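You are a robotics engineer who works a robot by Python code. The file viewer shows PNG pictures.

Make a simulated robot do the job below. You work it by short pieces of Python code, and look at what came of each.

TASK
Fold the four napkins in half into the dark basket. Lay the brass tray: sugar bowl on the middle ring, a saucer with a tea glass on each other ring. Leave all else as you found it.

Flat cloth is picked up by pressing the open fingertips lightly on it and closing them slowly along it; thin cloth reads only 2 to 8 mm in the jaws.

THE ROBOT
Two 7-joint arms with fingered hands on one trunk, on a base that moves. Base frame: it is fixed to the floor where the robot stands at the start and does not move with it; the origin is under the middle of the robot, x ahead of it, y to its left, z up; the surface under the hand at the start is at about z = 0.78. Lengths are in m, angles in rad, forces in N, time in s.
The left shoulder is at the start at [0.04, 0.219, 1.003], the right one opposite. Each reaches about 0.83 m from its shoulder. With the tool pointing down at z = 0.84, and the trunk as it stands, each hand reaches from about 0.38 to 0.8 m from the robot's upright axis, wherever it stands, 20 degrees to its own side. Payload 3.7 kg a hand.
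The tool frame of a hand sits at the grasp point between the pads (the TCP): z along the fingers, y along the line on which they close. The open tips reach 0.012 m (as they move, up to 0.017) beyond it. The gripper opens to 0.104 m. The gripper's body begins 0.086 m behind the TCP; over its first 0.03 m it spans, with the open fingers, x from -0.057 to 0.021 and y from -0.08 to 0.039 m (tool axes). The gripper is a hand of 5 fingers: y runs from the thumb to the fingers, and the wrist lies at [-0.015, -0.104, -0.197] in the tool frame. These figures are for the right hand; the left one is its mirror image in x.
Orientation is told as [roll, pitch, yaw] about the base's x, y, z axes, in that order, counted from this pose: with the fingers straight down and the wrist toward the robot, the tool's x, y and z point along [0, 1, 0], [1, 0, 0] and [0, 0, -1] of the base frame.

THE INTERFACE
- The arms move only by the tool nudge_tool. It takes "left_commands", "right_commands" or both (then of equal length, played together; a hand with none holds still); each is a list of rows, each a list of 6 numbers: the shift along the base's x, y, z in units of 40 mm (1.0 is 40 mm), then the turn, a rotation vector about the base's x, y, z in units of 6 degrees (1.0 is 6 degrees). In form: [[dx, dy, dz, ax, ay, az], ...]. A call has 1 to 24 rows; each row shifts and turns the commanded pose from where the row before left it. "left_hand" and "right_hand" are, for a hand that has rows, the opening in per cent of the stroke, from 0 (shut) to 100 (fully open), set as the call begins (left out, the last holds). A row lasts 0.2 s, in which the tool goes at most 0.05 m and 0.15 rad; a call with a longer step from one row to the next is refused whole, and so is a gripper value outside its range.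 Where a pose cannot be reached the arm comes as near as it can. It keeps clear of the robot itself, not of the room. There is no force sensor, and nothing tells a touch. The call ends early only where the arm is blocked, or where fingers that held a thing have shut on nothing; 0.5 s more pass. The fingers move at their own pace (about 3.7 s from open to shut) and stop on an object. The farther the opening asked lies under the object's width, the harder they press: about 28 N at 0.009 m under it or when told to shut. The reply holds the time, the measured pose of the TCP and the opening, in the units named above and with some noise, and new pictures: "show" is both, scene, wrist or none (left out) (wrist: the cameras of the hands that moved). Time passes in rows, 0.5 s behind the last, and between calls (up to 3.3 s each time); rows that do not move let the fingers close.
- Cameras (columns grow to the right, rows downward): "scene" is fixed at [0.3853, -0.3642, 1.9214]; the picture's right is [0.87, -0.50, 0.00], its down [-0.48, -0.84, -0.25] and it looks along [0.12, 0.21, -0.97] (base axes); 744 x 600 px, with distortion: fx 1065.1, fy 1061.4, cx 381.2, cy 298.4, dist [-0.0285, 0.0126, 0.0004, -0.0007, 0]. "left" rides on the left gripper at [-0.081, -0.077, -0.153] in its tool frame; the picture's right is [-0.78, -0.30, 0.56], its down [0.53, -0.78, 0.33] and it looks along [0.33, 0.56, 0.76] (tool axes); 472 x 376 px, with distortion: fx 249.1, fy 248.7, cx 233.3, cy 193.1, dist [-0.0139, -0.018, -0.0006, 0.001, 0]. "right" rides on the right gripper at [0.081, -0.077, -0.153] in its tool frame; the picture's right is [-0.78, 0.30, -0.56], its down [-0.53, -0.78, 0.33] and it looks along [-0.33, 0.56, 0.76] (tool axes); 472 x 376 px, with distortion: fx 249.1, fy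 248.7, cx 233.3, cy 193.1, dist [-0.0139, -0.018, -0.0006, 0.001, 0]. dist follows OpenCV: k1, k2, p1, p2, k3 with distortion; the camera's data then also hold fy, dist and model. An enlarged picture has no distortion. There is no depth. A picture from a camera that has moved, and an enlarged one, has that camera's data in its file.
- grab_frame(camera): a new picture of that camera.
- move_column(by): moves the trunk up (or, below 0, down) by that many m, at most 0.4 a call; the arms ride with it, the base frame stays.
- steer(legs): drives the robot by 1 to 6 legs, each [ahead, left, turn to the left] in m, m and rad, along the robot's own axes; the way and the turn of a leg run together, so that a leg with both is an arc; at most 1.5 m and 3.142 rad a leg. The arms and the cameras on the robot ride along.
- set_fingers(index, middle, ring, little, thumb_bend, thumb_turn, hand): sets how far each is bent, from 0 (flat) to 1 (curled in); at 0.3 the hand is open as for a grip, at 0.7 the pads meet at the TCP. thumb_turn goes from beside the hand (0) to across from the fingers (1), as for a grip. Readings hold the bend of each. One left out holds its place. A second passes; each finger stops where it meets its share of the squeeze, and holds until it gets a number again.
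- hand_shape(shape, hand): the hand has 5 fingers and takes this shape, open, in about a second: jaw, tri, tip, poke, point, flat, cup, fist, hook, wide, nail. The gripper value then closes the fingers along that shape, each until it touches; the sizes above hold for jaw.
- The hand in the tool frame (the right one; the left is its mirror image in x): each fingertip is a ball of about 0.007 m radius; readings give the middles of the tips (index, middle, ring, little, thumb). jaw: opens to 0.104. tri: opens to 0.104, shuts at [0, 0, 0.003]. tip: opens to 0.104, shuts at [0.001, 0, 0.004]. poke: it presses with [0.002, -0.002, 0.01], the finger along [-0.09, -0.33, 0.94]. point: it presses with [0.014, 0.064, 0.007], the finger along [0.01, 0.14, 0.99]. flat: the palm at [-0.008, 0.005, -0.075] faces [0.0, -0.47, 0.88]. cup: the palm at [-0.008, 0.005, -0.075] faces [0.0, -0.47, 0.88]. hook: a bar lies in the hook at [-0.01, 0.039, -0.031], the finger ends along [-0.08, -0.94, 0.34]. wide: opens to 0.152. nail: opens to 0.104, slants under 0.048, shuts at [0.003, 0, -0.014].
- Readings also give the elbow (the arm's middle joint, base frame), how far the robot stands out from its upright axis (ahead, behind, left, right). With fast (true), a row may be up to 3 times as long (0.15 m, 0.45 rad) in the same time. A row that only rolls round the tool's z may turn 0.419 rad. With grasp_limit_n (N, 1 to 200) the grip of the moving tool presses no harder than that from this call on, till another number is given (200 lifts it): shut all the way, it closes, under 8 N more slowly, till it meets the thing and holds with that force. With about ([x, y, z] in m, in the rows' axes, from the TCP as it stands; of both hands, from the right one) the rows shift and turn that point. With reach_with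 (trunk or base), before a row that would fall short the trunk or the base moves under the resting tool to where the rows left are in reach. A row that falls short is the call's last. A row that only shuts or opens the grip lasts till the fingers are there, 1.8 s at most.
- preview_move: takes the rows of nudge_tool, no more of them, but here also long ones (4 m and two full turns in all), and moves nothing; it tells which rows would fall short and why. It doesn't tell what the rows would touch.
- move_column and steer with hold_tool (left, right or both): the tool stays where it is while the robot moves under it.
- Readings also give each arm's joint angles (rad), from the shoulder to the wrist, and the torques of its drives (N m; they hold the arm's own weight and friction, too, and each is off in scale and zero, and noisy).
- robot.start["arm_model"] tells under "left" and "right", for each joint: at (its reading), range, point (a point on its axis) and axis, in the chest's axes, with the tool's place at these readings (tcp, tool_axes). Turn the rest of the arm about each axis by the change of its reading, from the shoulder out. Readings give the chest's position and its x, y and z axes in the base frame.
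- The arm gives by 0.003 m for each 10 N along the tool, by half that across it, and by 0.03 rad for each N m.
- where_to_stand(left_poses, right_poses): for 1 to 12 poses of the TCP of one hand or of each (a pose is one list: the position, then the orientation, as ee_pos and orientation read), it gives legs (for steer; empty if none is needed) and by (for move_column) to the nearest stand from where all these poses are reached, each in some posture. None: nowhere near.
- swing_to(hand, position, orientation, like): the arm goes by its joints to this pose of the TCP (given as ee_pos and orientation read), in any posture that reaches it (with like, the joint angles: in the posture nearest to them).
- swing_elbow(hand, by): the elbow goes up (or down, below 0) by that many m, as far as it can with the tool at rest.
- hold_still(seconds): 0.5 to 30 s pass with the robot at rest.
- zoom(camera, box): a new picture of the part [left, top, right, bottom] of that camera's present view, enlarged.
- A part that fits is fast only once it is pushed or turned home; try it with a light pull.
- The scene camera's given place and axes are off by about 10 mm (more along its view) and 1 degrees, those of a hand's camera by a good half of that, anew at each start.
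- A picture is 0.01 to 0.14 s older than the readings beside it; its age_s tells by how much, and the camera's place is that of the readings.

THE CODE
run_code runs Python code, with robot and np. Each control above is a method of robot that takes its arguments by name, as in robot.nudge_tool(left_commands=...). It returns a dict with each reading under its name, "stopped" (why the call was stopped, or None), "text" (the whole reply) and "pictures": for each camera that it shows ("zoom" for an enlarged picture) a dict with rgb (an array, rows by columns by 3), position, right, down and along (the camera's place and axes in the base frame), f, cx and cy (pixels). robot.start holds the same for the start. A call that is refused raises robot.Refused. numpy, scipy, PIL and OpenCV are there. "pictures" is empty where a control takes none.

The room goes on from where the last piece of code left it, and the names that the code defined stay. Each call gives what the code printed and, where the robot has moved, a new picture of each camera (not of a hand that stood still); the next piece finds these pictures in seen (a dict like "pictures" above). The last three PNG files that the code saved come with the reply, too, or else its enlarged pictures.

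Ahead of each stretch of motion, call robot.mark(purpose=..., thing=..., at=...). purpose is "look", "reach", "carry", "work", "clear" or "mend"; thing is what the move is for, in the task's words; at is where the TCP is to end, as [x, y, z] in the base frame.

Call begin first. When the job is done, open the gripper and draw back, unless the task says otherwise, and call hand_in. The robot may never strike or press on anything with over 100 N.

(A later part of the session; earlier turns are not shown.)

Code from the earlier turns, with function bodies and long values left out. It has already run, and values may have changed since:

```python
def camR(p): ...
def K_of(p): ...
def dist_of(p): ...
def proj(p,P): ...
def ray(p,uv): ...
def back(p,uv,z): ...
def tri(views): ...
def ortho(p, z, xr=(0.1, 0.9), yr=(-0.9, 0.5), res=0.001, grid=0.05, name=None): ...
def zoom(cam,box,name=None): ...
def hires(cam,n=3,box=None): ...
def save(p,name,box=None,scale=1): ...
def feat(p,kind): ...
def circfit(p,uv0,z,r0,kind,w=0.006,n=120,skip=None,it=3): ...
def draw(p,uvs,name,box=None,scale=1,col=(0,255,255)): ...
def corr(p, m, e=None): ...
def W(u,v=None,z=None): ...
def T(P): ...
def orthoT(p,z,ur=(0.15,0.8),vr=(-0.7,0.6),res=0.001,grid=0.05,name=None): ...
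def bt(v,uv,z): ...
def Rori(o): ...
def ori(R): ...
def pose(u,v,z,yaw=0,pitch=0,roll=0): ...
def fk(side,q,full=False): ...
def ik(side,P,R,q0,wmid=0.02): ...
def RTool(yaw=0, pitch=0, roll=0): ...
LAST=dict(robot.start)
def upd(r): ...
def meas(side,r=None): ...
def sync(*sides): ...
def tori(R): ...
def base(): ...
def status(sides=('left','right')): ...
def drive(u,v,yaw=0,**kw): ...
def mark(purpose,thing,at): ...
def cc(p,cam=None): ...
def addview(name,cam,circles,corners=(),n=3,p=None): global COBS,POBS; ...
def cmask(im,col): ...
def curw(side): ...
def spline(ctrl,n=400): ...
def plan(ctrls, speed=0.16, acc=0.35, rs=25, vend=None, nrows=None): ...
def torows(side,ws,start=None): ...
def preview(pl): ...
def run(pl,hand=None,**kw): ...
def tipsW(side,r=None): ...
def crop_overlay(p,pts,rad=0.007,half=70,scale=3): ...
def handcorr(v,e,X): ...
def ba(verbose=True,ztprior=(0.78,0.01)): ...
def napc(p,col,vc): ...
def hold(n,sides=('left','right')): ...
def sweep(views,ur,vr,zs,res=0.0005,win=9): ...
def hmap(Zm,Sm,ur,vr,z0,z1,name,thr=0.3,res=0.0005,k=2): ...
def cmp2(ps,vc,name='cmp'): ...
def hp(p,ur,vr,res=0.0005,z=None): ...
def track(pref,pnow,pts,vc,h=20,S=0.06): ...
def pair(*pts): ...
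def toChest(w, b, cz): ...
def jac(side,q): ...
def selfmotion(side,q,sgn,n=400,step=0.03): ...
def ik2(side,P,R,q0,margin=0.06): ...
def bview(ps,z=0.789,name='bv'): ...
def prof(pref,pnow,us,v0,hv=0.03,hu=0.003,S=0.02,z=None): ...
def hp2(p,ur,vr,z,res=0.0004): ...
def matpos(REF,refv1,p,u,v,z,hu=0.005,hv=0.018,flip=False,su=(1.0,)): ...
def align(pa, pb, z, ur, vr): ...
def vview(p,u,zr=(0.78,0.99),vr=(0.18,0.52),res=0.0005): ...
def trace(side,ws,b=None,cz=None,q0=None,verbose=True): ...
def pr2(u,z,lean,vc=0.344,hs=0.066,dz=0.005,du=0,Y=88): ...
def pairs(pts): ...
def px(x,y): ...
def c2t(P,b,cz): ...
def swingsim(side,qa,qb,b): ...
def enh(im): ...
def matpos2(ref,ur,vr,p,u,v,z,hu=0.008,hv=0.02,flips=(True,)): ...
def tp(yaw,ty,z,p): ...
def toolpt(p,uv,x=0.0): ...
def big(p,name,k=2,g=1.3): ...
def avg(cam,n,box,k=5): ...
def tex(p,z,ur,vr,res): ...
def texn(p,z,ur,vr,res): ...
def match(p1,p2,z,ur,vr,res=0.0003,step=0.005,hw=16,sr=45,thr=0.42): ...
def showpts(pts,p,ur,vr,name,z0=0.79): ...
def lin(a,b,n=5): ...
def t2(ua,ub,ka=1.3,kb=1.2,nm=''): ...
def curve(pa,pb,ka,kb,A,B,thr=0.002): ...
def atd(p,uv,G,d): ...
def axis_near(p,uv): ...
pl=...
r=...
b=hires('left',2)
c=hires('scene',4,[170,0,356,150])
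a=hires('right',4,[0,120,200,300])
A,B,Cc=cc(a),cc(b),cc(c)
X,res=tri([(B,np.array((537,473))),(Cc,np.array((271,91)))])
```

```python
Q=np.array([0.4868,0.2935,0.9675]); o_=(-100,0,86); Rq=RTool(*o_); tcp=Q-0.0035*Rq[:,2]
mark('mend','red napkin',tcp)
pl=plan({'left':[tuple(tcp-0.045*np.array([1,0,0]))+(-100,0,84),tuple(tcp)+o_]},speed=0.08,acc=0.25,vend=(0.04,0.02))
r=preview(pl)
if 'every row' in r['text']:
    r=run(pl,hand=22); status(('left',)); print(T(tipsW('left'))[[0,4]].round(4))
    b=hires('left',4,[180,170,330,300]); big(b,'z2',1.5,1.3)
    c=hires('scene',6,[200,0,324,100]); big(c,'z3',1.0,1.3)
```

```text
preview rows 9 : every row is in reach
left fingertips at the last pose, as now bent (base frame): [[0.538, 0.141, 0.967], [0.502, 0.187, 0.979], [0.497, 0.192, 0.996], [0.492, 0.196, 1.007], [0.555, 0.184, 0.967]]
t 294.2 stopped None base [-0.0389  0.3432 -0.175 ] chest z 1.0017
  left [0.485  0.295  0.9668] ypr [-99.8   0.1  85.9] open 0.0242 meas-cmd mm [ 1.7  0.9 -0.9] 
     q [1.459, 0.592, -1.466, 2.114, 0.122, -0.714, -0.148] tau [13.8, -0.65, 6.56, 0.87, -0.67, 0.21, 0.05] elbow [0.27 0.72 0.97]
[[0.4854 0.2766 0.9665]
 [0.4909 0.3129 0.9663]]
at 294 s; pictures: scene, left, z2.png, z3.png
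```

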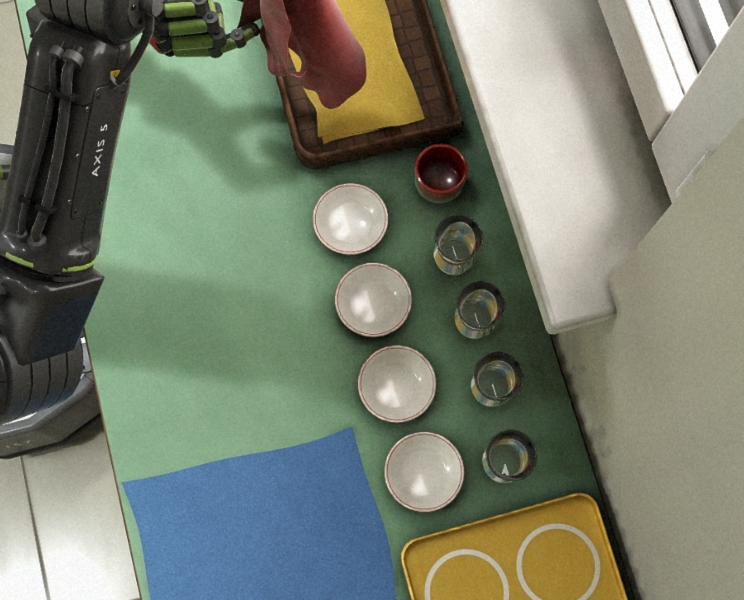

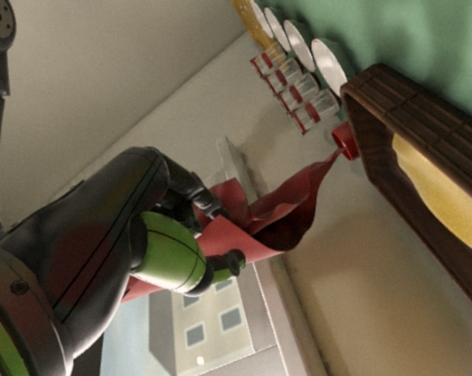

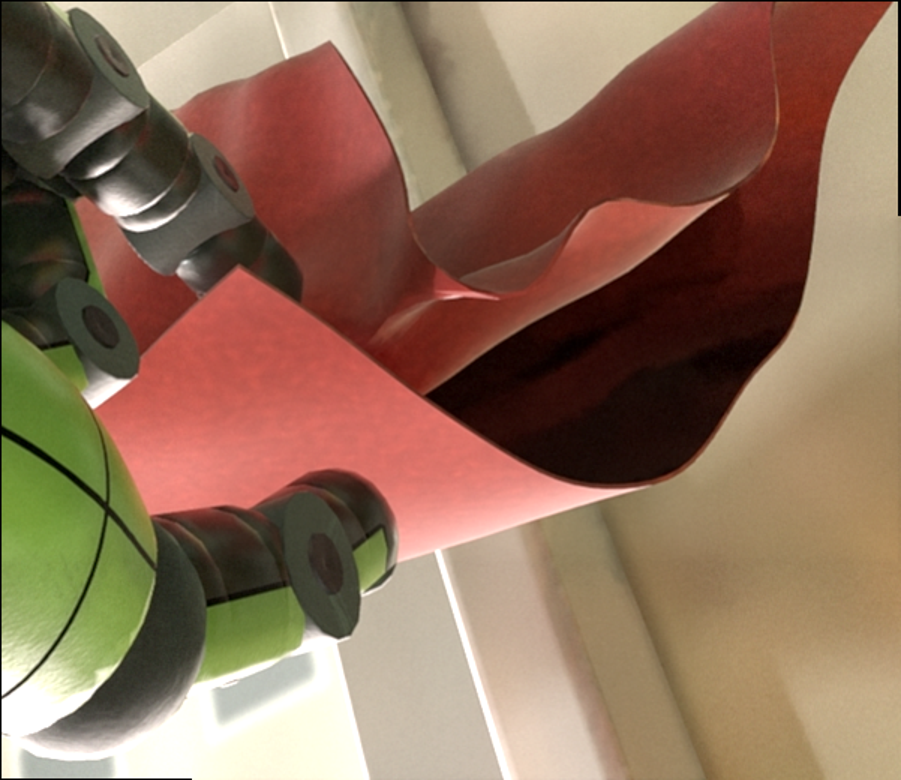

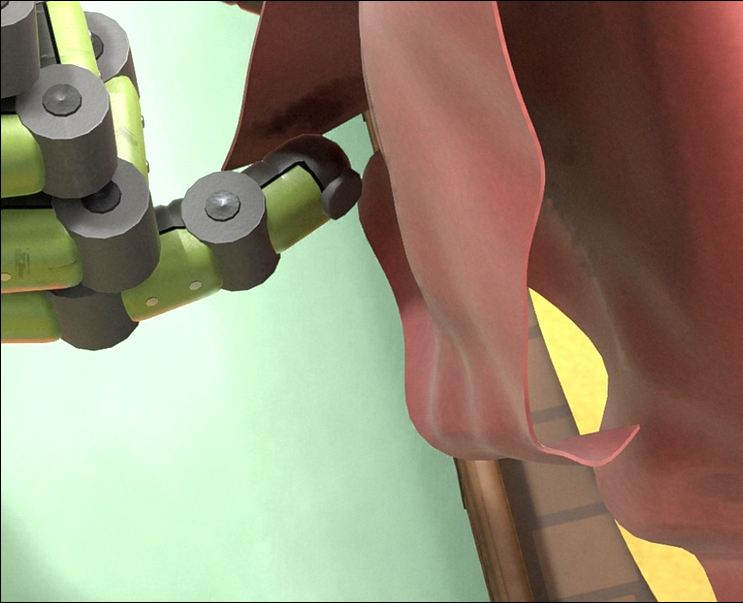

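```python
r=run(hold(5,('left',)),hand=0,grasp_limit_n=12)
if r['stopped']: sync()
status(('left',)); print(LAST['left_fingertips'][0],LAST['left_fingertips'][4],LAST['left_bend'])
for tgt in [(0.44,0.40,1.17,-15,25,-10),(0.44,0.36,1.17,-15,25,-10),(0.44,0.36,1.17,0,30,0)]:
    o=trace('left',lin(curw('left'),tgt,8),verbose=False); print(tgt,round(max(x[1] for x in o),4),o[-1][0].round(2))
b=zoom('left',[190,190,300,280],'z2')
```

```text
t 296.5 stopped None base [-0.0389  0.3432 -0.175 ] chest z 1.0017
  left [0.4846 0.2949 0.9669] ypr [-99.8   0.1  85.9] open 0.0 meas-cmd mm [ 1.2  0.8 -0.8] 
     q [1.459, 0.592, -1.466, 2.114, 0.122, -0.716, -0.148] tau [14.16, -0.33, 5.94, 0.81, -0.56, 0.15, 0.08] elbow [0.27 0.72 0.97]
[-0.0017, 0.005, 0.0032] [0.0012, -0.005, 0.0034] [0.68, 0.97, 0.99, 1.0, 0.7, 1.0]
(0.44, 0.4, 1.17, -15, 25, -10) 0.0 [ 1.9   0.54 -0.92  1.78  1.21 -1.57  0.95]
(0.44, 0.36, 1.17, -15, 25, -10) 0.0 [ 1.89  0.41 -0.91  1.74  1.13 -1.61  1.  ]
(0.44, 0.36, 1.17, 0, 30, 0) 0.0 [ 1.96  0.24 -1.    1.74  0.83 -1.94  1.13]
at 297 s; pictures: scene, left, z2.png
```

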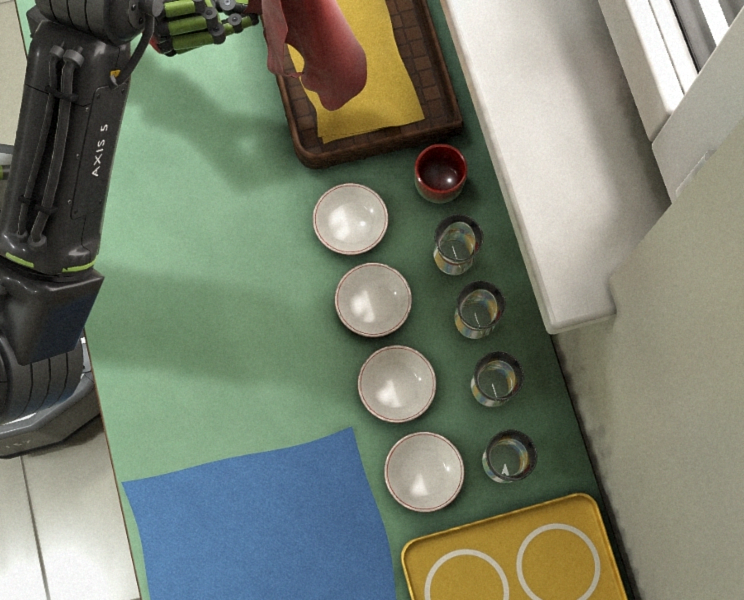

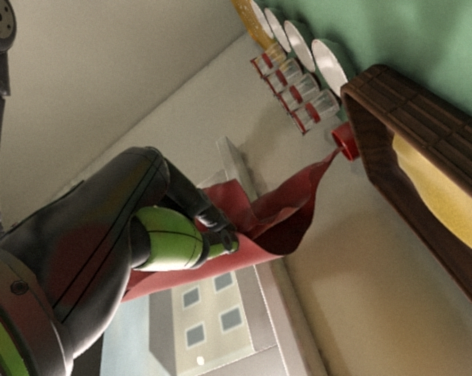

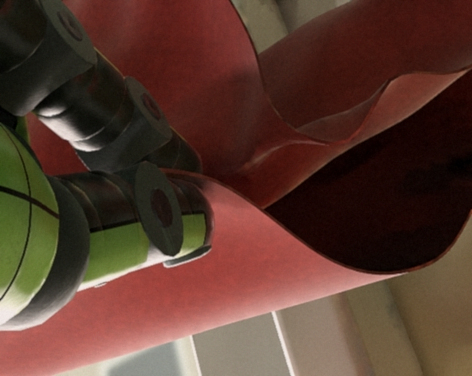

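```python
mark('mend','red napkin',(0.41,0.40,1.17))
pl=plan({'left':[(0.44,0.39,1.04,-98,5,48),(0.41,0.40,1.175,-90,12,5)],'right':[(0.53,0.26,1.14,80,8,-35),(0.51,0.28,1.06,65,8,-10)]},speed=0.12,acc=0.2,rs=32)
print(np.linalg.norm(pl['left'][:,:3]-pl['right'][:,:3],axis=1).round(3))
r=preview(pl)
if 'every row' in r['text']:
    r=run(pl); status()
```

```text
[0.214 0.207 0.196 0.183 0.172 0.162 0.154 0.148 0.145 0.146 0.15  0.158 0.169 0.181 0.19  0.194]
preview rows 16 : every row is in reach
left fingertips at the last pose, as now bent (base frame): [[0.495, 0.28, 1.171], [0.505, 0.299, 1.228], [0.522, 0.299, 1.236], [0.533, 0.298, 1.242], [0.501, 0.288, 1.17]]
right fingertips at the last pose, as now bent (base frame): [[0.564, 0.145, 1.056], [0.557, 0.137, 1.118], [0.565, 0.124, 1.127], [0.573, 0.115, 1.133], [0.565, 0.134, 1.057]]
t 300.4 stopped None base [-0.0389  0.3432 -0.175 ] chest z 1.0021
  left [0.4113 0.401  1.1743] ypr [-90.1  11.9   4.8] open 0.0 meas-cmd mm [ 1.3  1.  -0.7] 
     q [2.164, 0.506, -1.36, 1.145, 2.396, -1.489, -0.63] tau [15.12, -2.03, 4.51, -1.94, 0.56, 0.64, 0.01] elbow [0.23 0.7  1.17]
  right [0.5102 0.2801 1.0596] ypr [ 65.    7.7 -10.1] open 0.0 meas-cmd mm [ 0.2  0.1 -0.4] 
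     q [1.981, 0.543, -1.419, 1.351, 1.892, -1.194, -0.291] tau [20.16, -0.54, 6.03, -1.21, -0.12, 0.86, 0.11] elbow [ 0.25 -0.02  1.12]
at 300 s; pictures: scene, right, left
```

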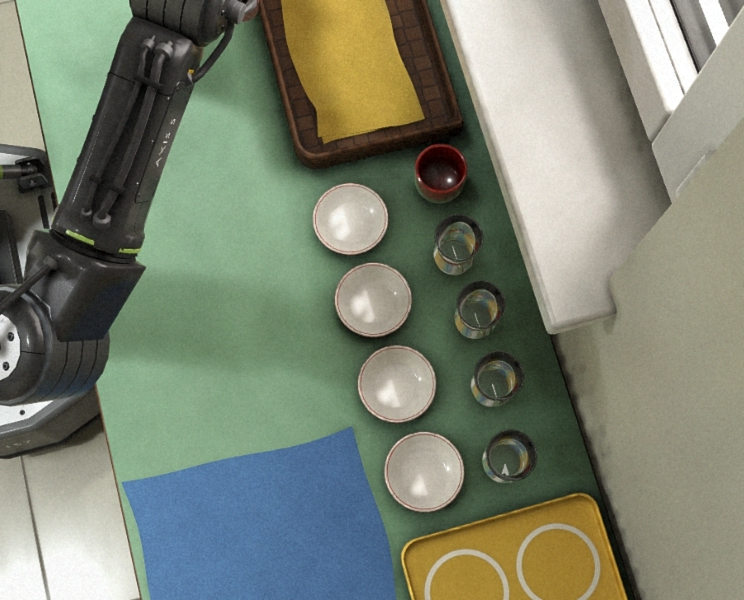

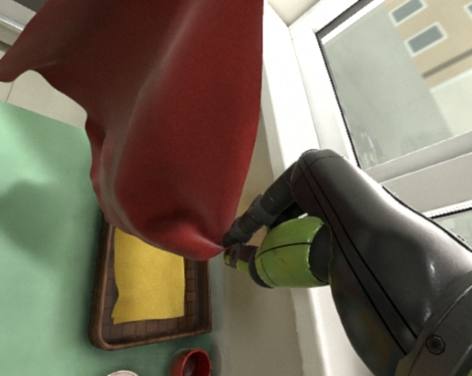

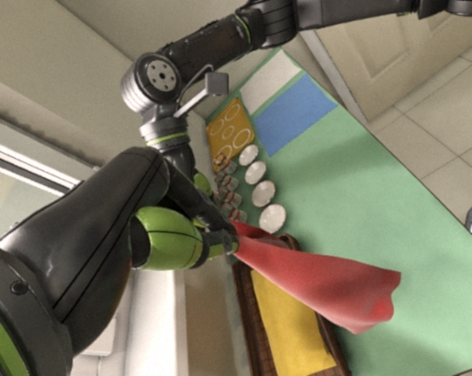

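```python
mark('mend','red napkin',(0.42,0.16,0.96))
pl=plan({'left':[(0.41,0.40,1.178,-88,12,3),(0.43,0.36,1.18,-50,15,-20),(0.44,0.285,1.18,-15,15,-40)],'right':[(0.51,0.24,1.05,62,8,-5),(0.46,0.17,1.0,35,5,35),(0.42,0.16,0.96,0,0,78)]},speed=0.12,acc=0.2,rs=32)
r=preview(pl)
if 'every row' in r['text']:
    r=run(pl,hand={'right':35}); status()
```

```text
preview rows 21 : every row is in reach
left fingertips at the last pose, as now bent (base frame): [[0.501, 0.16, 1.179], [0.51, 0.21, 1.218], [0.517, 0.226, 1.212], [0.524, 0.236, 1.208], [0.495, 0.166, 1.174]]
right fingertips at the last pose, as now bent (base frame): [[0.449, 0.053, 0.961], [0.43, -0.007, 0.963], [0.425, -0.016, 0.949], [0.422, -0.022, 0.938], [0.441, 0.053, 0.954]]
t 306.0 stopped None base [-0.0389  0.3432 -0.175 ] chest z 1.0027
  left [0.4411 0.2862 1.179 ] ypr [-15.4  14.9 -39.5] open 0.0 meas-cmd mm [ 1.1  1.2 -1. ] 
     q [2.435, 0.497, -1.817, 1.566, 2.056, -0.679, 1.045] tau [13.03, -0.65, 4.5, -4.28, -0.07, 0.98, -0.05] elbow [0.19 0.7  1.22]
  right [0.4203 0.1602 0.9595] ypr [ 0.1  0.2 77.9] open 0.0363 meas-cmd mm [ 0.3  0.2 -0.5] 
     q [1.312, 1.412, -1.344, 2.03, 2.602, -0.346, 0.332] tau [11.72, 1.49, 6.91, 1.05, 0.27, 0.53, -0.01] elbow [ 0.06 -0.19  0.99]
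at 306 s; pictures: scene, right, left
```

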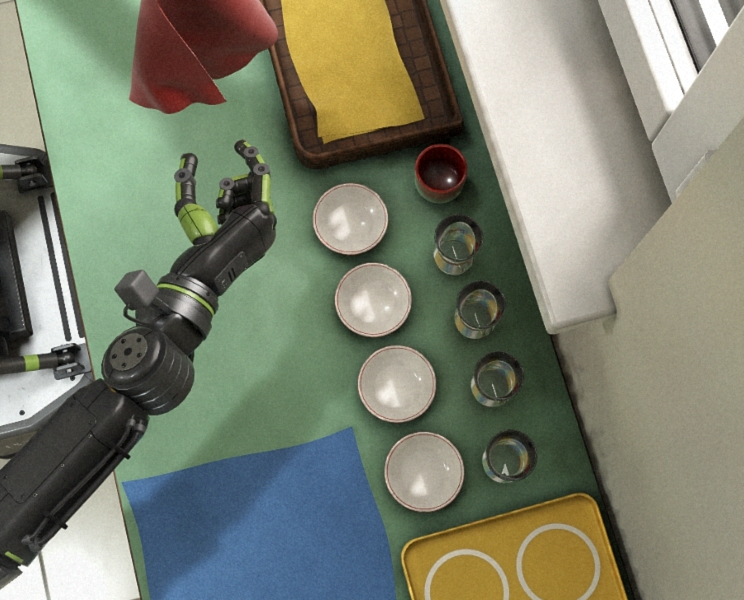

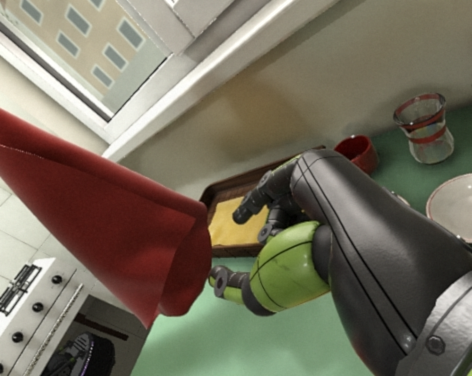

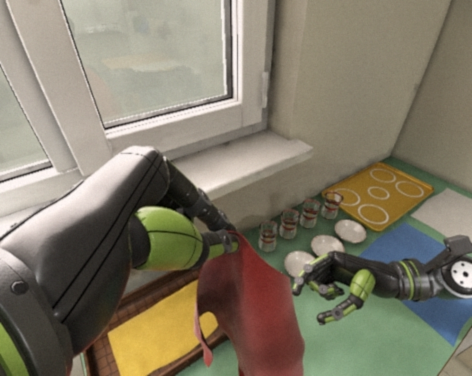

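```python
for _ in range(3): robot.grab_frame(camera='left')
b=hires('left',2); big(b,'z2',1.0,1.3)
c=hires('scene',4,[100,0,286,150]); big(c,'z3',1.0,1.3)
a=hires('right',2); big(a,'z1',1.0,1.3)
```

```text
at 308 s; pictures: z2.png, z3.png, z1.png
```

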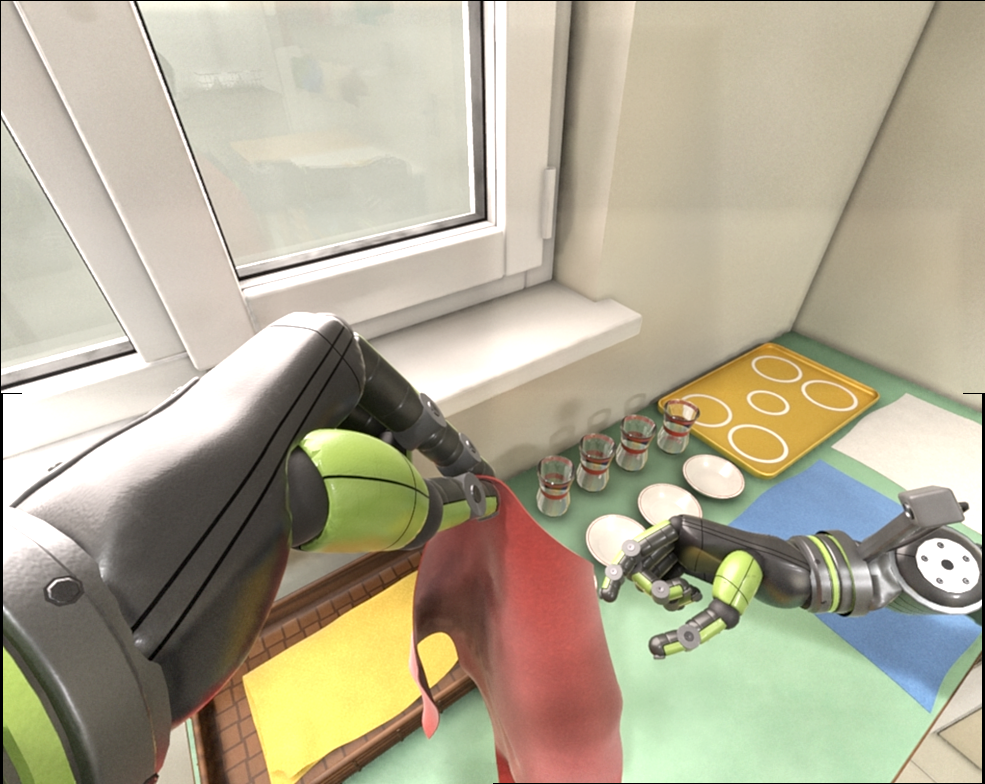

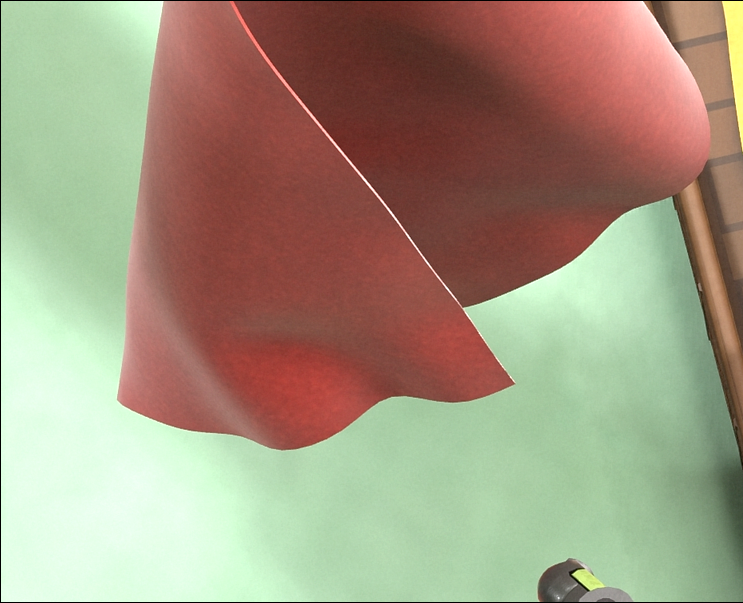

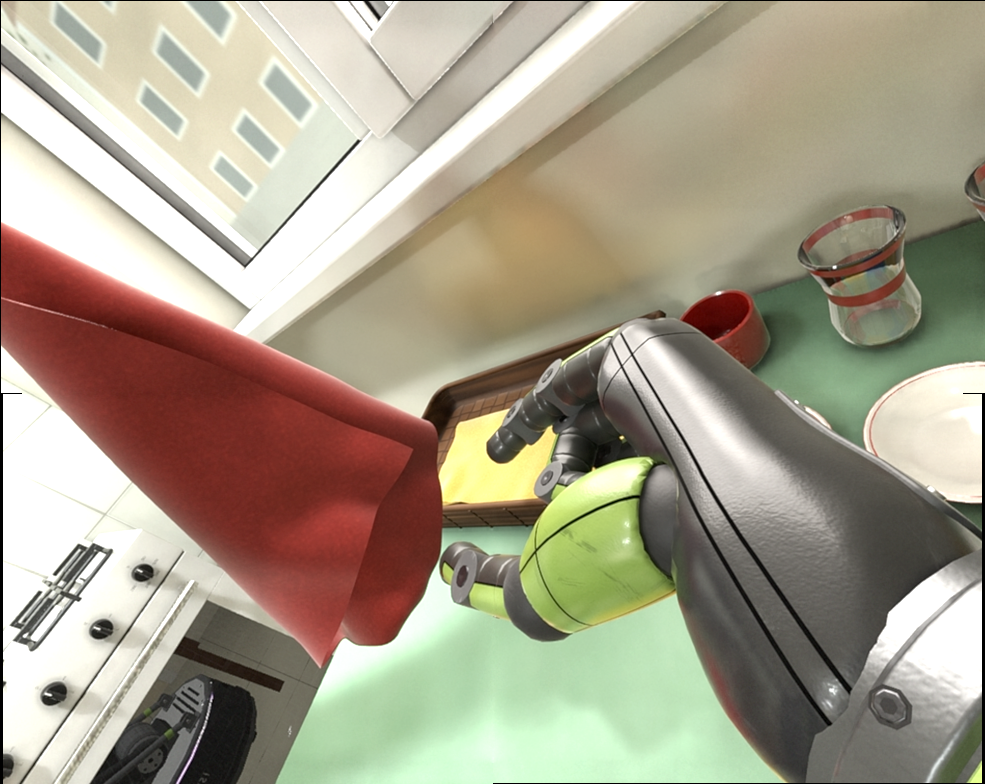

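```python
A,B,Cc=cc(a),cc(b),cc(c); GL=T(tipsW('left')[[0,4]].mean(0))
X,res=tri([(A,np.array((412,450))),(Cc,np.array((514,383)))]); TL=T(X); print('TL',TL.round(4),np.round(res,4),np.linalg.norm(TL-GL),(TL-GL).round(3))
print('vertical'); curve([(490,348),(463,307),(420,250)],[(412,450),(380,436),(340,420),(300,400),(250,377),(200,358)],1,1,Cc,A,thr=0.004)
print('lower'); curve([(490,394),(455,402),(400,396),(340,430)],[(412,450),(400,476),(380,505),(368,545),(355,585),(345,620)],1,1,Cc,A,thr=0.004)
```

```text
TL [0.4458 0.2133 0.9685] [0.0017 0.0017] 0.2197866045039791 [ 0.005 -0.07  -0.208]
vertical
(490, 348) [([0.4439, 0.218, 0.9776], np.float64(0.0))]
(463, 307) [([0.4405, 0.2211, 0.9956], np.float64(0.0))]
(420, 250) [([0.4349, 0.2227, 1.0246], np.float64(0.0))]
lower
(490, 394) [([0.4409, 0.2092, 0.9717], np.float64(0.0))]
(455, 402) [([0.4323, 0.2094, 0.9714], np.float64(0.0001))]
(400, 396) [([0.4197, 0.2152, 0.9699], np.float64(0.0))]
(340, 430) [([0.4038, 0.2089, 0.9728], np.float64(0.0))]
at 308 s; pictures: none, as the robot has not moved
```

```python
mark('mend','red napkin',(0.42,0.225,0.975))
pl=plan({'left':[(0.435,0.315,1.18,-40,14,-38),(0.43,0.315,1.18,-62,12,-36)],'right':[(0.43,0.16,0.968,25,-4,82),(0.422,0.222,0.977,43,-8,87)]},speed=0.1,acc=0.15,rs=25)
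r=preview(pl)
if 'every row' in r['text']:
    r=run(pl); status()
```

```text
preview rows 13 : every row is in reach
left fingertips at the last pose, as now bent (base frame): [[0.494, 0.192, 1.178], [0.534, 0.217, 1.221], [0.551, 0.223, 1.216], [0.564, 0.226, 1.214], [0.494, 0.201, 1.175]]
right fingertips at the last pose, as now bent (base frame): [[0.484, 0.125, 0.973], [0.483, 0.064, 0.971], [0.483, 0.055, 0.956], [0.484, 0.047, 0.944], [0.44, 0.1, 0.98]]
t 311.5 stopped None base [-0.0389  0.3432 -0.175 ] chest z 1.0015
  left [0.4308 0.3156 1.1794] ypr [-62.1  11.7 -35.8] open 0.0 meas-cmd mm [ 0.8  0.6 -0.6] 
     q [2.012, 0.269, -1.251, 0.846, 2.435, -1.471, -0.035] tau [17.58, 0.11, 3.74, 0.21, 0.87, 0.77, -0.01] elbow [0.28 0.63 1.14]
  right [0.422  0.2227 0.9765] ypr [43.3 -7.8 87.2] open 0.0363 meas-cmd mm [-0.   0.7 -0.5] 
     q [1.117, 0.782, -0.857, 1.379, 2.531, -1.323, 0.417] tau [19.23, 1.82, 6.48, 3.7, 0.97, 0.42, 0.05] elbow [ 0.21 -0.09  0.91]
at 312 s; pictures: scene, right, left
```

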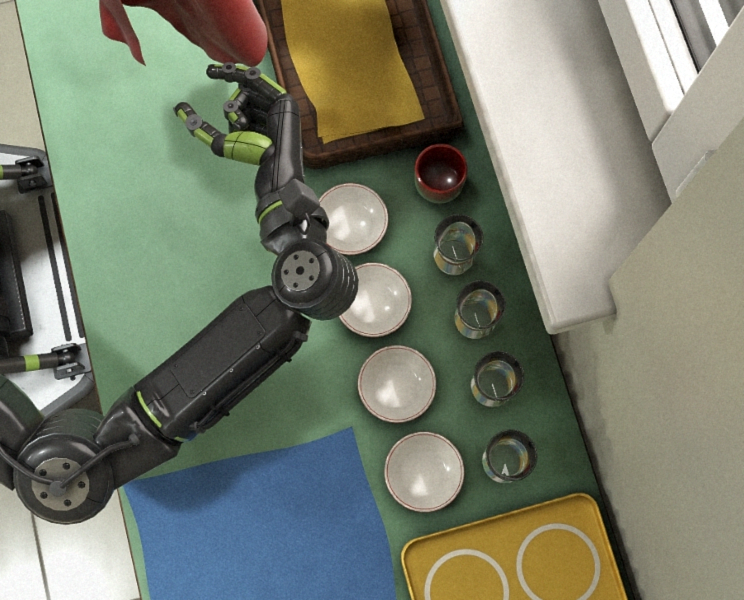

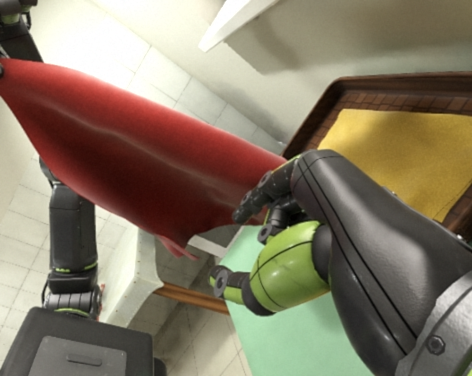

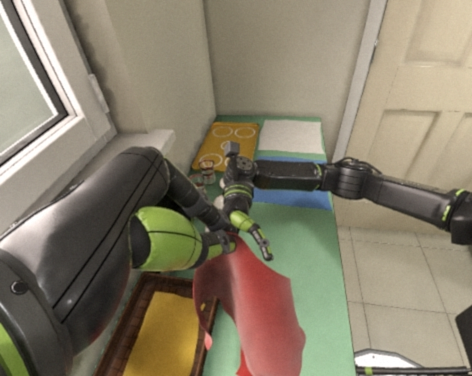

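```python
for _ in range(3): robot.grab_frame(camera='left')
c=hires('scene',4,[80,0,266,150]); big(c,'z3',1.0,1.3)
a=hires('right',3,[60,120,300,340]); big(a,'z1',1.3,1.5)
b=hires('left',3,[220,200,472,376]); big(b,'z2',1.0,1.3)
```

```text
at 313 s; pictures: z3.png, z1.png, z2.png
```

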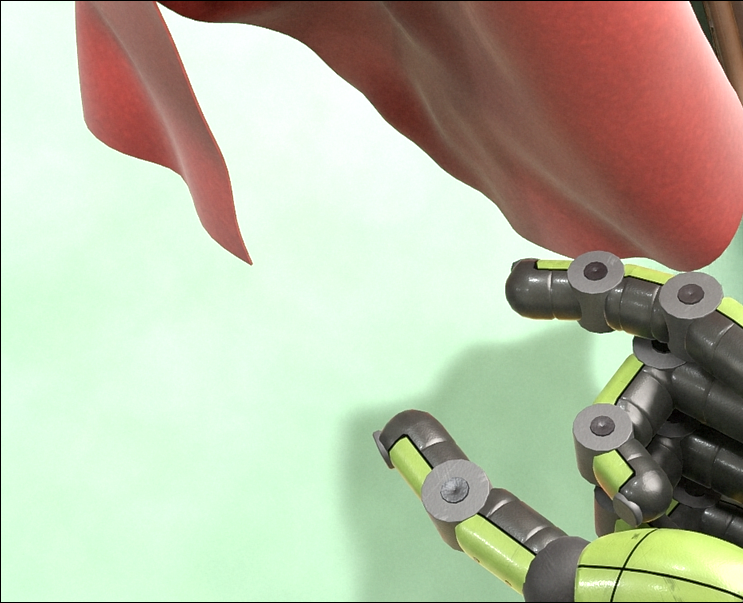

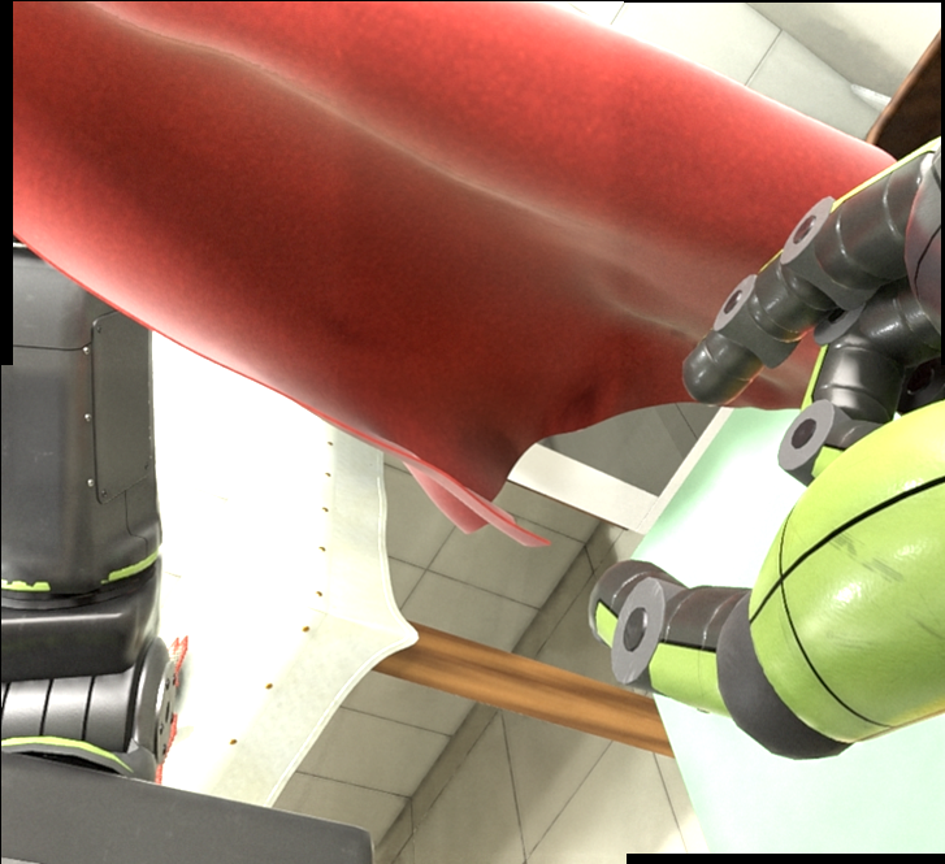

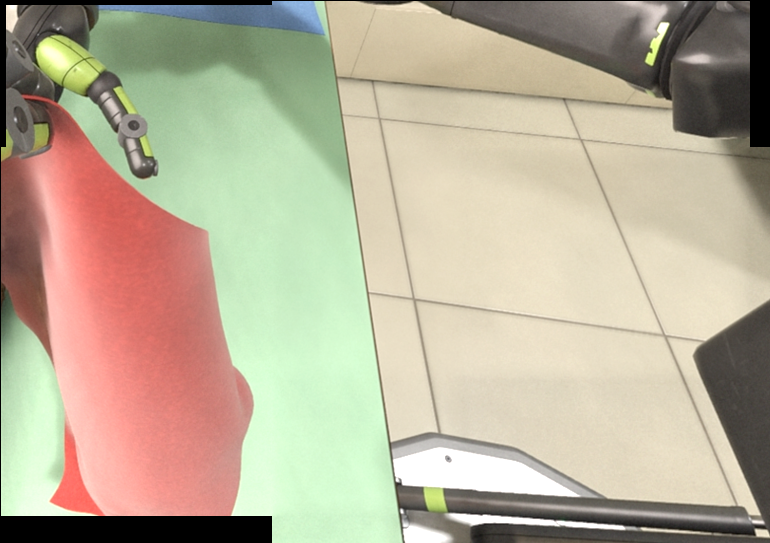

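```python
A,B,Cc=cc(a),cc(b),cc(c)
X,res=tri([(A,np.array((550,543))/1.3),(Cc,np.array((252,265))),(B,np.array((208,232)))]); TL=T(X); print('TL',TL.round(4),np.round(res,4))
X,res=tri([(A,np.array((550,543))/1.3),(Cc,np.array((252,265)))]); print(T(X).round(4),np.round(res,4))
print('vertical'); curve([(243,235),(236,205),(228,172),(210,135)],[(550,543),(520,525),(490,505),(450,480),(410,453),(360,430),(300,400)],1,1.3,Cc,A,thr=0.004)
print('lower'); curve([(235,255),(215,240),(200,220),(185,180)],[(208,232),(212,270),(222,310),(235,365)],1,1,Cc,B,thr=0.004)
print('scene sees right thumb at',proj(Cc,tipsW('right')[4]),proj(Cc,tipsW('right')[0]))
```

```text
TL [0.3734 0.2514 0.9819] [0.0106 0.0054 0.0123]
[0.3741 0.2651 0.9683] [0.0008 0.0008]
vertical
(243, 235) [([0.3737, 0.2697, 0.9744], np.float64(0.0))]
(236, 205) [([0.3747, 0.2722, 0.9847], np.float64(0.0))]
(228, 172) [([0.3759, 0.2744, 0.9967], np.float64(0.0))]
(210, 135) [([0.3744, 0.2811, 1.0036], np.float64(0.0))]
lower
(235, 255) []
(215, 240) [([0.3673, 0.2546, 1.0027], np.float64(0.0024))]
(200, 220) [([0.3667, 0.2574, 1.0082], np.float64(0.0013))]
(185, 180) [([0.3671, 0.2627, 1.0183], np.float64(0.0008))]
scene sees right thumb at [[407.9438 427.5369]] [[520.0667 277.3569]]
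at 313 s; pictures: none, as the robot has not moved
```

```python
Q=np.array([0.3672,0.2780,0.9790]); o_=(42,-12,88); Rq=RTool(*o_); tcp=Q-0.0035*Rq[:,2]
mark('mend','red napkin',tcp)
pl=plan({'right':[tuple(tcp-0.035*Rq[:,2])+o_,tuple(tcp)+o_]},speed=0.08,acc=0.25,vend=(0.04,0.02))
r=preview(pl)
if 'every row' in r['text']:
    r=run(pl,hand=28); status(('right',))
    a=hires('right',4,[160,170,300,300]); big(a,'z1',1.5,1.4)
    c=hires('scene',6,[90,10,214,110]); big(c,'z3',1.0,1.3)
    print(proj(cc(a),W(*Q))*1.5,proj(cc(c),W(*Q)))
```

```text
preview rows 8 : every row is in reach
right fingertips at the last pose, as now bent (base frame): [[0.447, 0.189, 0.973], [0.445, 0.129, 0.972], [0.443, 0.119, 0.958], [0.443, 0.111, 0.946], [0.403, 0.165, 0.984]]
t 315.1 stopped None base [-0.0389  0.3432 -0.175 ] chest z 1.0015
  right [0.3698 0.2764 0.9793] ypr [ 42.1 -12.   88.3] open 0.0286 meas-cmd mm [0.3 1.  0.2] 
     q [1.066, 0.845, -0.881, 1.71, 2.473, -1.075, 0.613] tau [17.3, 2.53, 6.31, 2.54, 0.95, 0.59, 0.02] elbow [ 0.2  -0.1   0.91]
[[423.1689 445.0883]] [[248.0451 242.7781]]
at 315 s; pictures: scene, right, z1.png, z3.png
```

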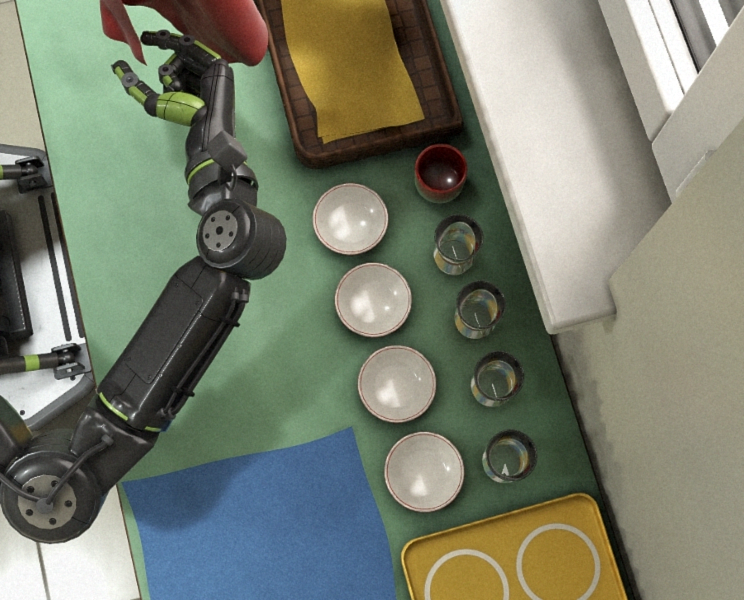

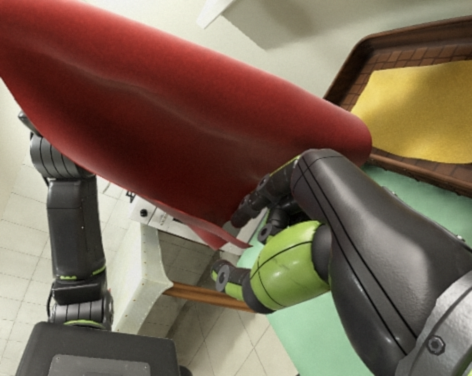

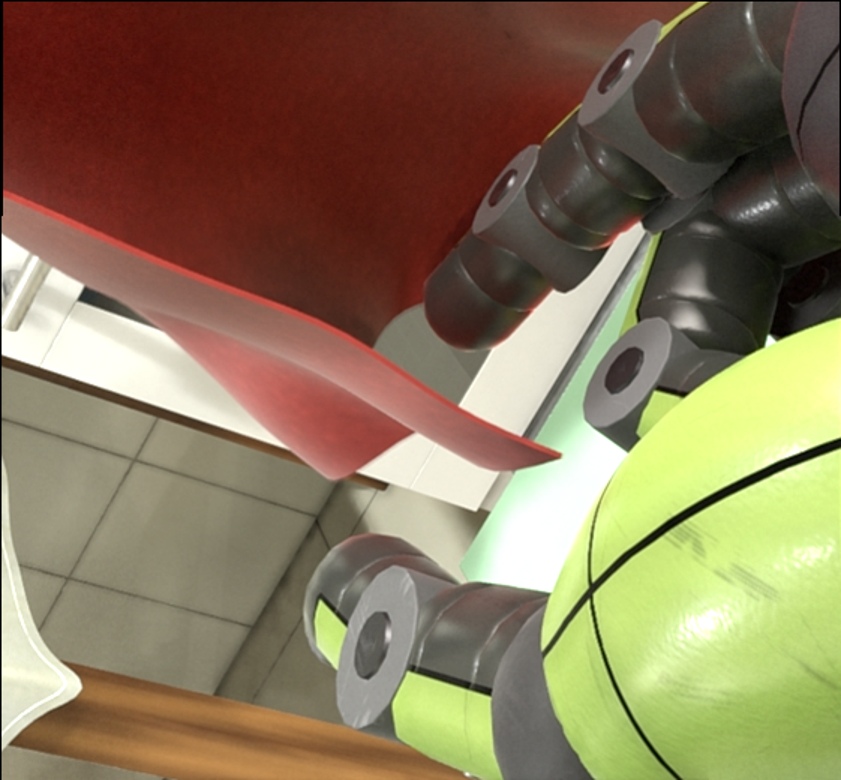

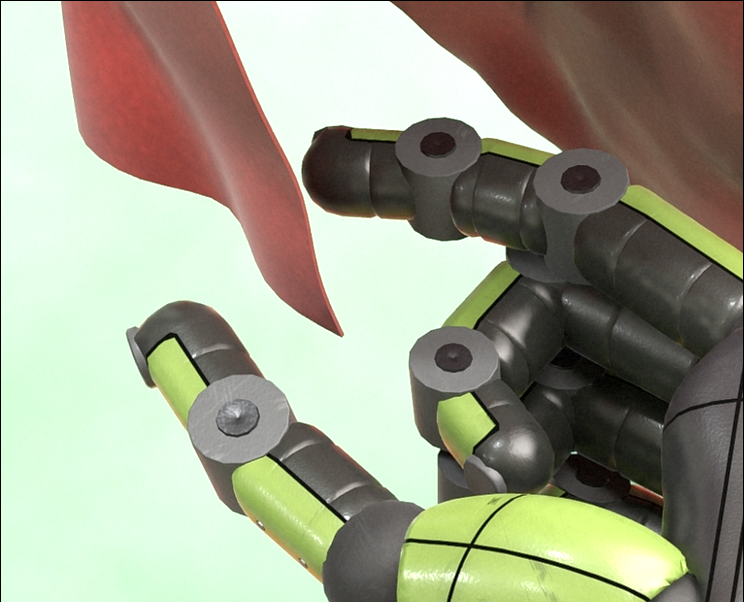

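```python
w=curw('right'); w[:3]+=0.002*Rq[:,0]+0.003*Rq[:,1]
pl=plan({'right':[tuple(w)]},nrows=2); pl['right']=np.vstack([pl['right'],np.tile(w,(4,1))])
r=run(pl,hand=0,grasp_limit_n=12)
if r['stopped']: sync()
status(('right',)); print(LAST['right_fingertips'][0],LAST['right_fingertips'][4],LAST['right_bend'])
zoom('right',[170,185,300,290],'z1')
b0=base()
L1=[(0.46,0.45,1.06,-10,15,-35),(0.55,0.45,1.03,-10,15,-35),(0.60,0.45,0.95,-10,15,-35),(0.645,0.45,0.90,-10,15,-35),(0.60,0.45,0.89,-10,10,-30),(0.545,0.45,0.81,-10,0,-30)]
R1=[(0.46,0.24,1.06,10,15,10),(0.55,0.24,1.03,10,15,10),(0.60,0.24,0.95,10,15,10),(0.645,0.24,0.90,10,15,10),(0.60,0.24,0.89,10,10,10),(0.545,0.24,0.81,10,0,10)]
o=trace('left',lin(curw('left'),L1[0],4)+L1); o=trace('right',lin(curw('right'),R1[0],4)+R1)
```

```text
t 316.9 stopped None base [-0.0389  0.3432 -0.175 ] chest z 1.0015
  right [0.3728 0.2779 0.9809] ypr [ 42.1 -11.9  88.3] open 0.0 meas-cmd mm [0.8 0.2 0.4] 
     q [1.073, 0.836, -0.883, 1.698, 2.47, -1.077, 0.616] tau [17.88, 1.99, 6.46, 2.78, 0.95, 0.54, 0.03] elbow [ 0.2  -0.1   0.91]
[0.0036, 0.0045, 0.0049] [-0.001, -0.0076, 0.0045] [0.67, 0.94, 0.96, 0.97, 0.7, 1.0]
l [  0.438   0.349   1.15  -49.     12.75  -35.75 ] err 0.0000 [ 1.98  0.51 -1.31  1.22  2.33 -1.21  0.17]
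l [  0.445   0.383   1.12  -36.     13.5   -35.5  ] err 0.0000 [ 1.97  0.71 -1.37  1.5   2.17 -1.03  0.4 ]
l [  0.452   0.416   1.09  -23.     14.25  -35.25 ] err 0.0000 [ 1.98  0.87 -1.43  1.72  1.93 -0.9   0.68]
l [  0.46   0.45   1.06 -10.    15.   -35.  ] err 0.0000 [ 1.99  0.99 -1.5   1.9   1.64 -0.86  1.01]
l [  0.46   0.45   1.06 -10.    15.   -35.  ] err 0.0000 [ 1.99  0.99 -1.5   1.9   1.64 -0.86  1.01]
l [  0.55   0.45   1.03 -10.    15.   -35.  ] err 0.0000 [ 1.86  0.83 -1.51  1.57  1.69 -0.77  0.77]
l [  0.6    0.45   0.95 -10.    15.   -35.  ] err 0.0000 [ 1.68  0.75 -1.53  1.42  1.7  -0.63  0.61]
l [  0.645   0.45    0.9   -10.     15.    -35.   ] err 0.0000 [ 1.55  0.63 -1.47  1.18  1.79 -0.6   0.37]
l [  0.6    0.45   0.89 -10.    10.   -30.  ] err 0.0000 [ 1.63  0.71 -1.57  1.41  1.59 -0.66  0.67]
l [  0.545   0.45    0.81  -10.      0.    -30.   ] err 0.0000 [ 1.56  0.77 -1.65  1.56  1.53 -0.68  0.81]
r [ 0.394  0.268  1.    34.    -5.25  68.5  ] err 0.0000 [ 1.24  0.87 -0.89  1.72  2.24 -1.1   0.63]
r [ 0.416  0.259  1.02  26.     1.5   49.   ] err 0.0000 [ 1.43  0.88 -0.93  1.78  1.93 -1.13  0.73]
r [ 0.438  0.249  1.04  18.     8.25  29.5  ] err 0.0000 [ 1.62  0.84 -0.99  1.85  1.59 -1.24  0.88]
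r [ 0.46  0.24  1.06 10.   15.   10.  ] err 0.0000 [ 1.81  0.73 -1.12  1.9   1.27 -1.46  1.02]
r [ 0.46  0.24  1.06 10.   15.   10.  ] err 0.0000 [ 1.81  0.73 -1.12  1.9   1.27 -1.46  1.02]
r [ 0.55  0.24  1.03 10.   15.   10.  ] err 0.0000 [ 1.73  0.63 -1.18  1.61  1.18 -1.29  0.84]
r [ 0.6   0.24  0.95 10.   15.   10.  ] err 0.0000 [ 1.58  0.6  -1.25  1.5   1.08 -1.11  0.79]
r [ 0.645  0.24   0.9   10.    15.    10.   ] err 0.0000 [ 1.51  0.52 -1.28  1.3   1.06 -0.96  0.7 ]
r [ 0.6   0.24  0.89 10.   10.   10.  ] err 0.0000 [ 1.51  0.59 -1.29  1.46  1.08 -1.08  0.78]
r [ 0.545  0.24   0.81  10.     0.    10.   ] err 0.0000 [ 1.41  0.64 -1.34  1.6   1.09 -1.13  0.88]
at 317 s; pictures: scene, right, z1.png
```

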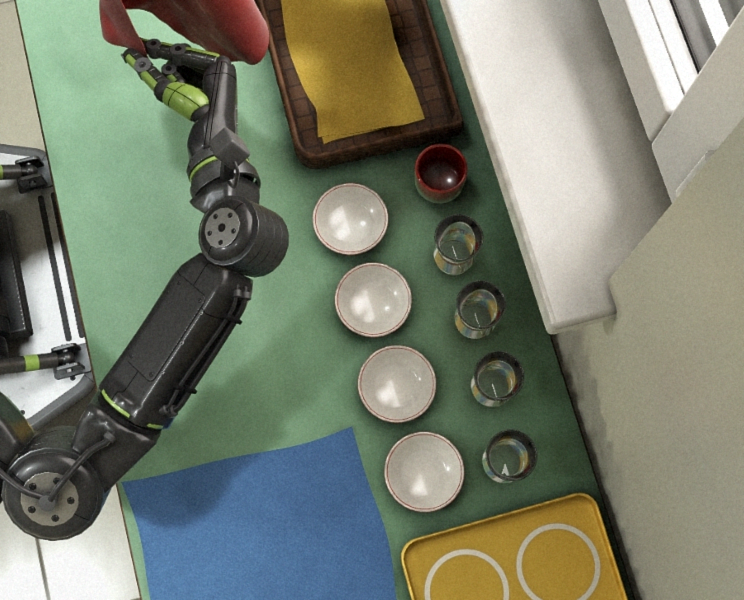

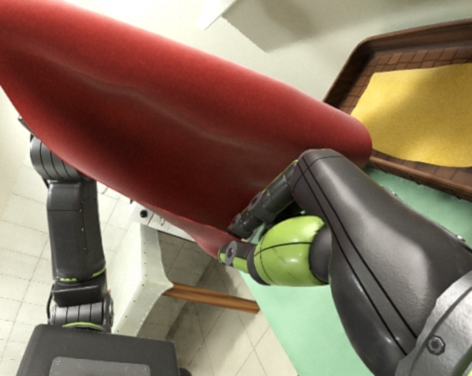

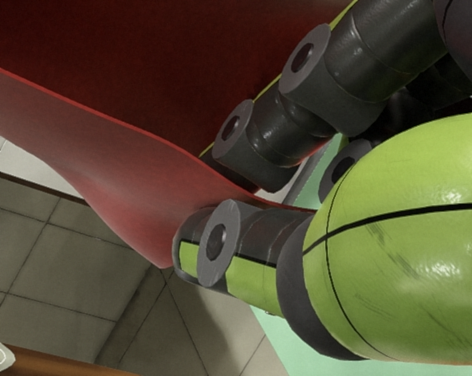

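```python
mark('carry','red napkin',(0.45,0.338,1.065))
def pq(u,z,p=15,vc=0.338,hs=0.104,rl=-35,rr=8,yl=-10,yr=5): return (u,vc+hs+0.002,z,yl,p,rl),(u,vc-hs,z,yr,p,rr)
e=pq(0.45,1.065)
pl=plan({'left':[(0.44,0.41,1.14,-36,13,-35),e[0]],'right':[(0.41,0.235,1.03,24,2,48),e[1]]},speed=0.1,acc=0.15,rs=30)
print(np.linalg.norm(pl['left'][:,:3]-pl['right'][:,:3],axis=1).round(3))
r=preview(pl)
if 'every row' in r['text']:
    r=run(pl); status()
```

```text
[0.209 0.206 0.2   0.194 0.19  0.187 0.185 0.184 0.184 0.185 0.187 0.19  0.193 0.196 0.2   0.204 0.207 0.209 0.21 ]
preview rows 19 : every row is in reach
left fingertips at the last pose, as now bent (base frame): [[0.551, 0.311, 1.063], [0.553, 0.359, 1.106], [0.559, 0.376, 1.102], [0.565, 0.387, 1.099], [0.546, 0.318, 1.058]]
right fingertips at the last pose, as now bent (base frame): [[0.501, 0.114, 1.061], [0.476, 0.101, 1.111], [0.469, 0.085, 1.116], [0.465, 0.074, 1.12], [0.488, 0.113, 1.059]]
t 322.2 stopped None base [-0.0389  0.3432 -0.175 ] chest z 1.0016
  left [0.4507 0.4447 1.0639] ypr [-10.1  14.6 -34.7] open 0.0 meas-cmd mm [ 0.7  0.7 -1.1] 
     q [2.107, 0.986, -1.609, 1.918, 1.676, -0.822, 1.033] tau [12.43, -4.31, 5.64, -2.05, -0.23, 0.98, 0.06] elbow [0.17 0.82 1.1 ]
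  right [0.4504 0.2344 1.0652] ypr [ 4.9 14.9  7.8] open 0.0 meas-cmd mm [0.4 0.4 0.2] 
     q [1.93, 0.726, -1.227, 1.922, 1.267, -1.51, 1.134] tau [16.39, -0.98, 5.67, -1.85, -0.77, 0.55, 0.03] elbow [ 0.23 -0.07  1.1 ]
at 322 s; pictures: scene, right, left
```

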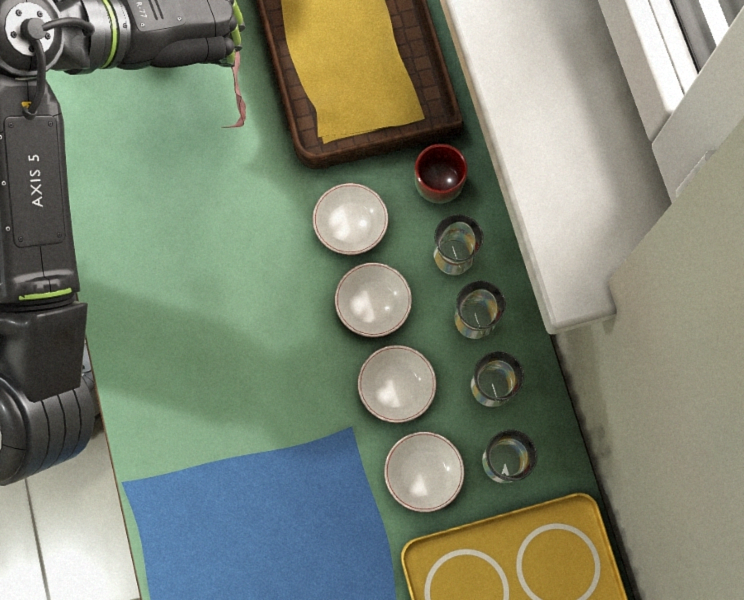

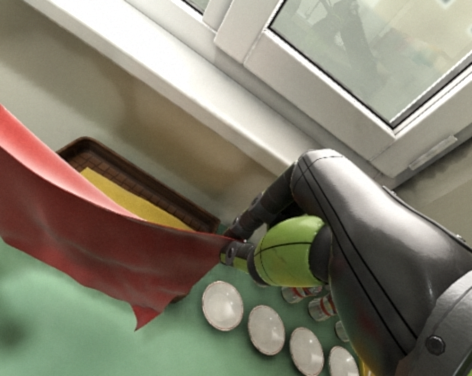

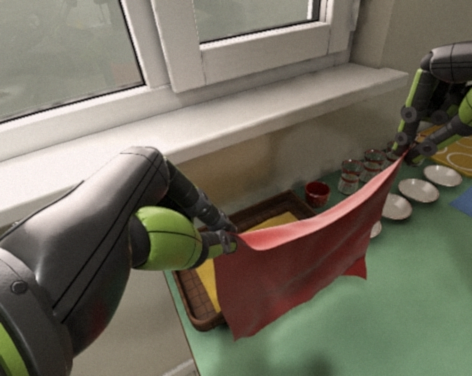

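```python
for _ in range(3): robot.grab_frame(camera='left')
c=hires('scene',4,[100,0,400,180]); big(c,'z3',0.9,1.2)
a=hires('right',2); big(a,'z1',1.0,1.3)
b=hires('left',2); big(b,'z2',1.0,1.3)
```

```text
at 323 s; pictures: z3.png, z1.png, z2.png
```

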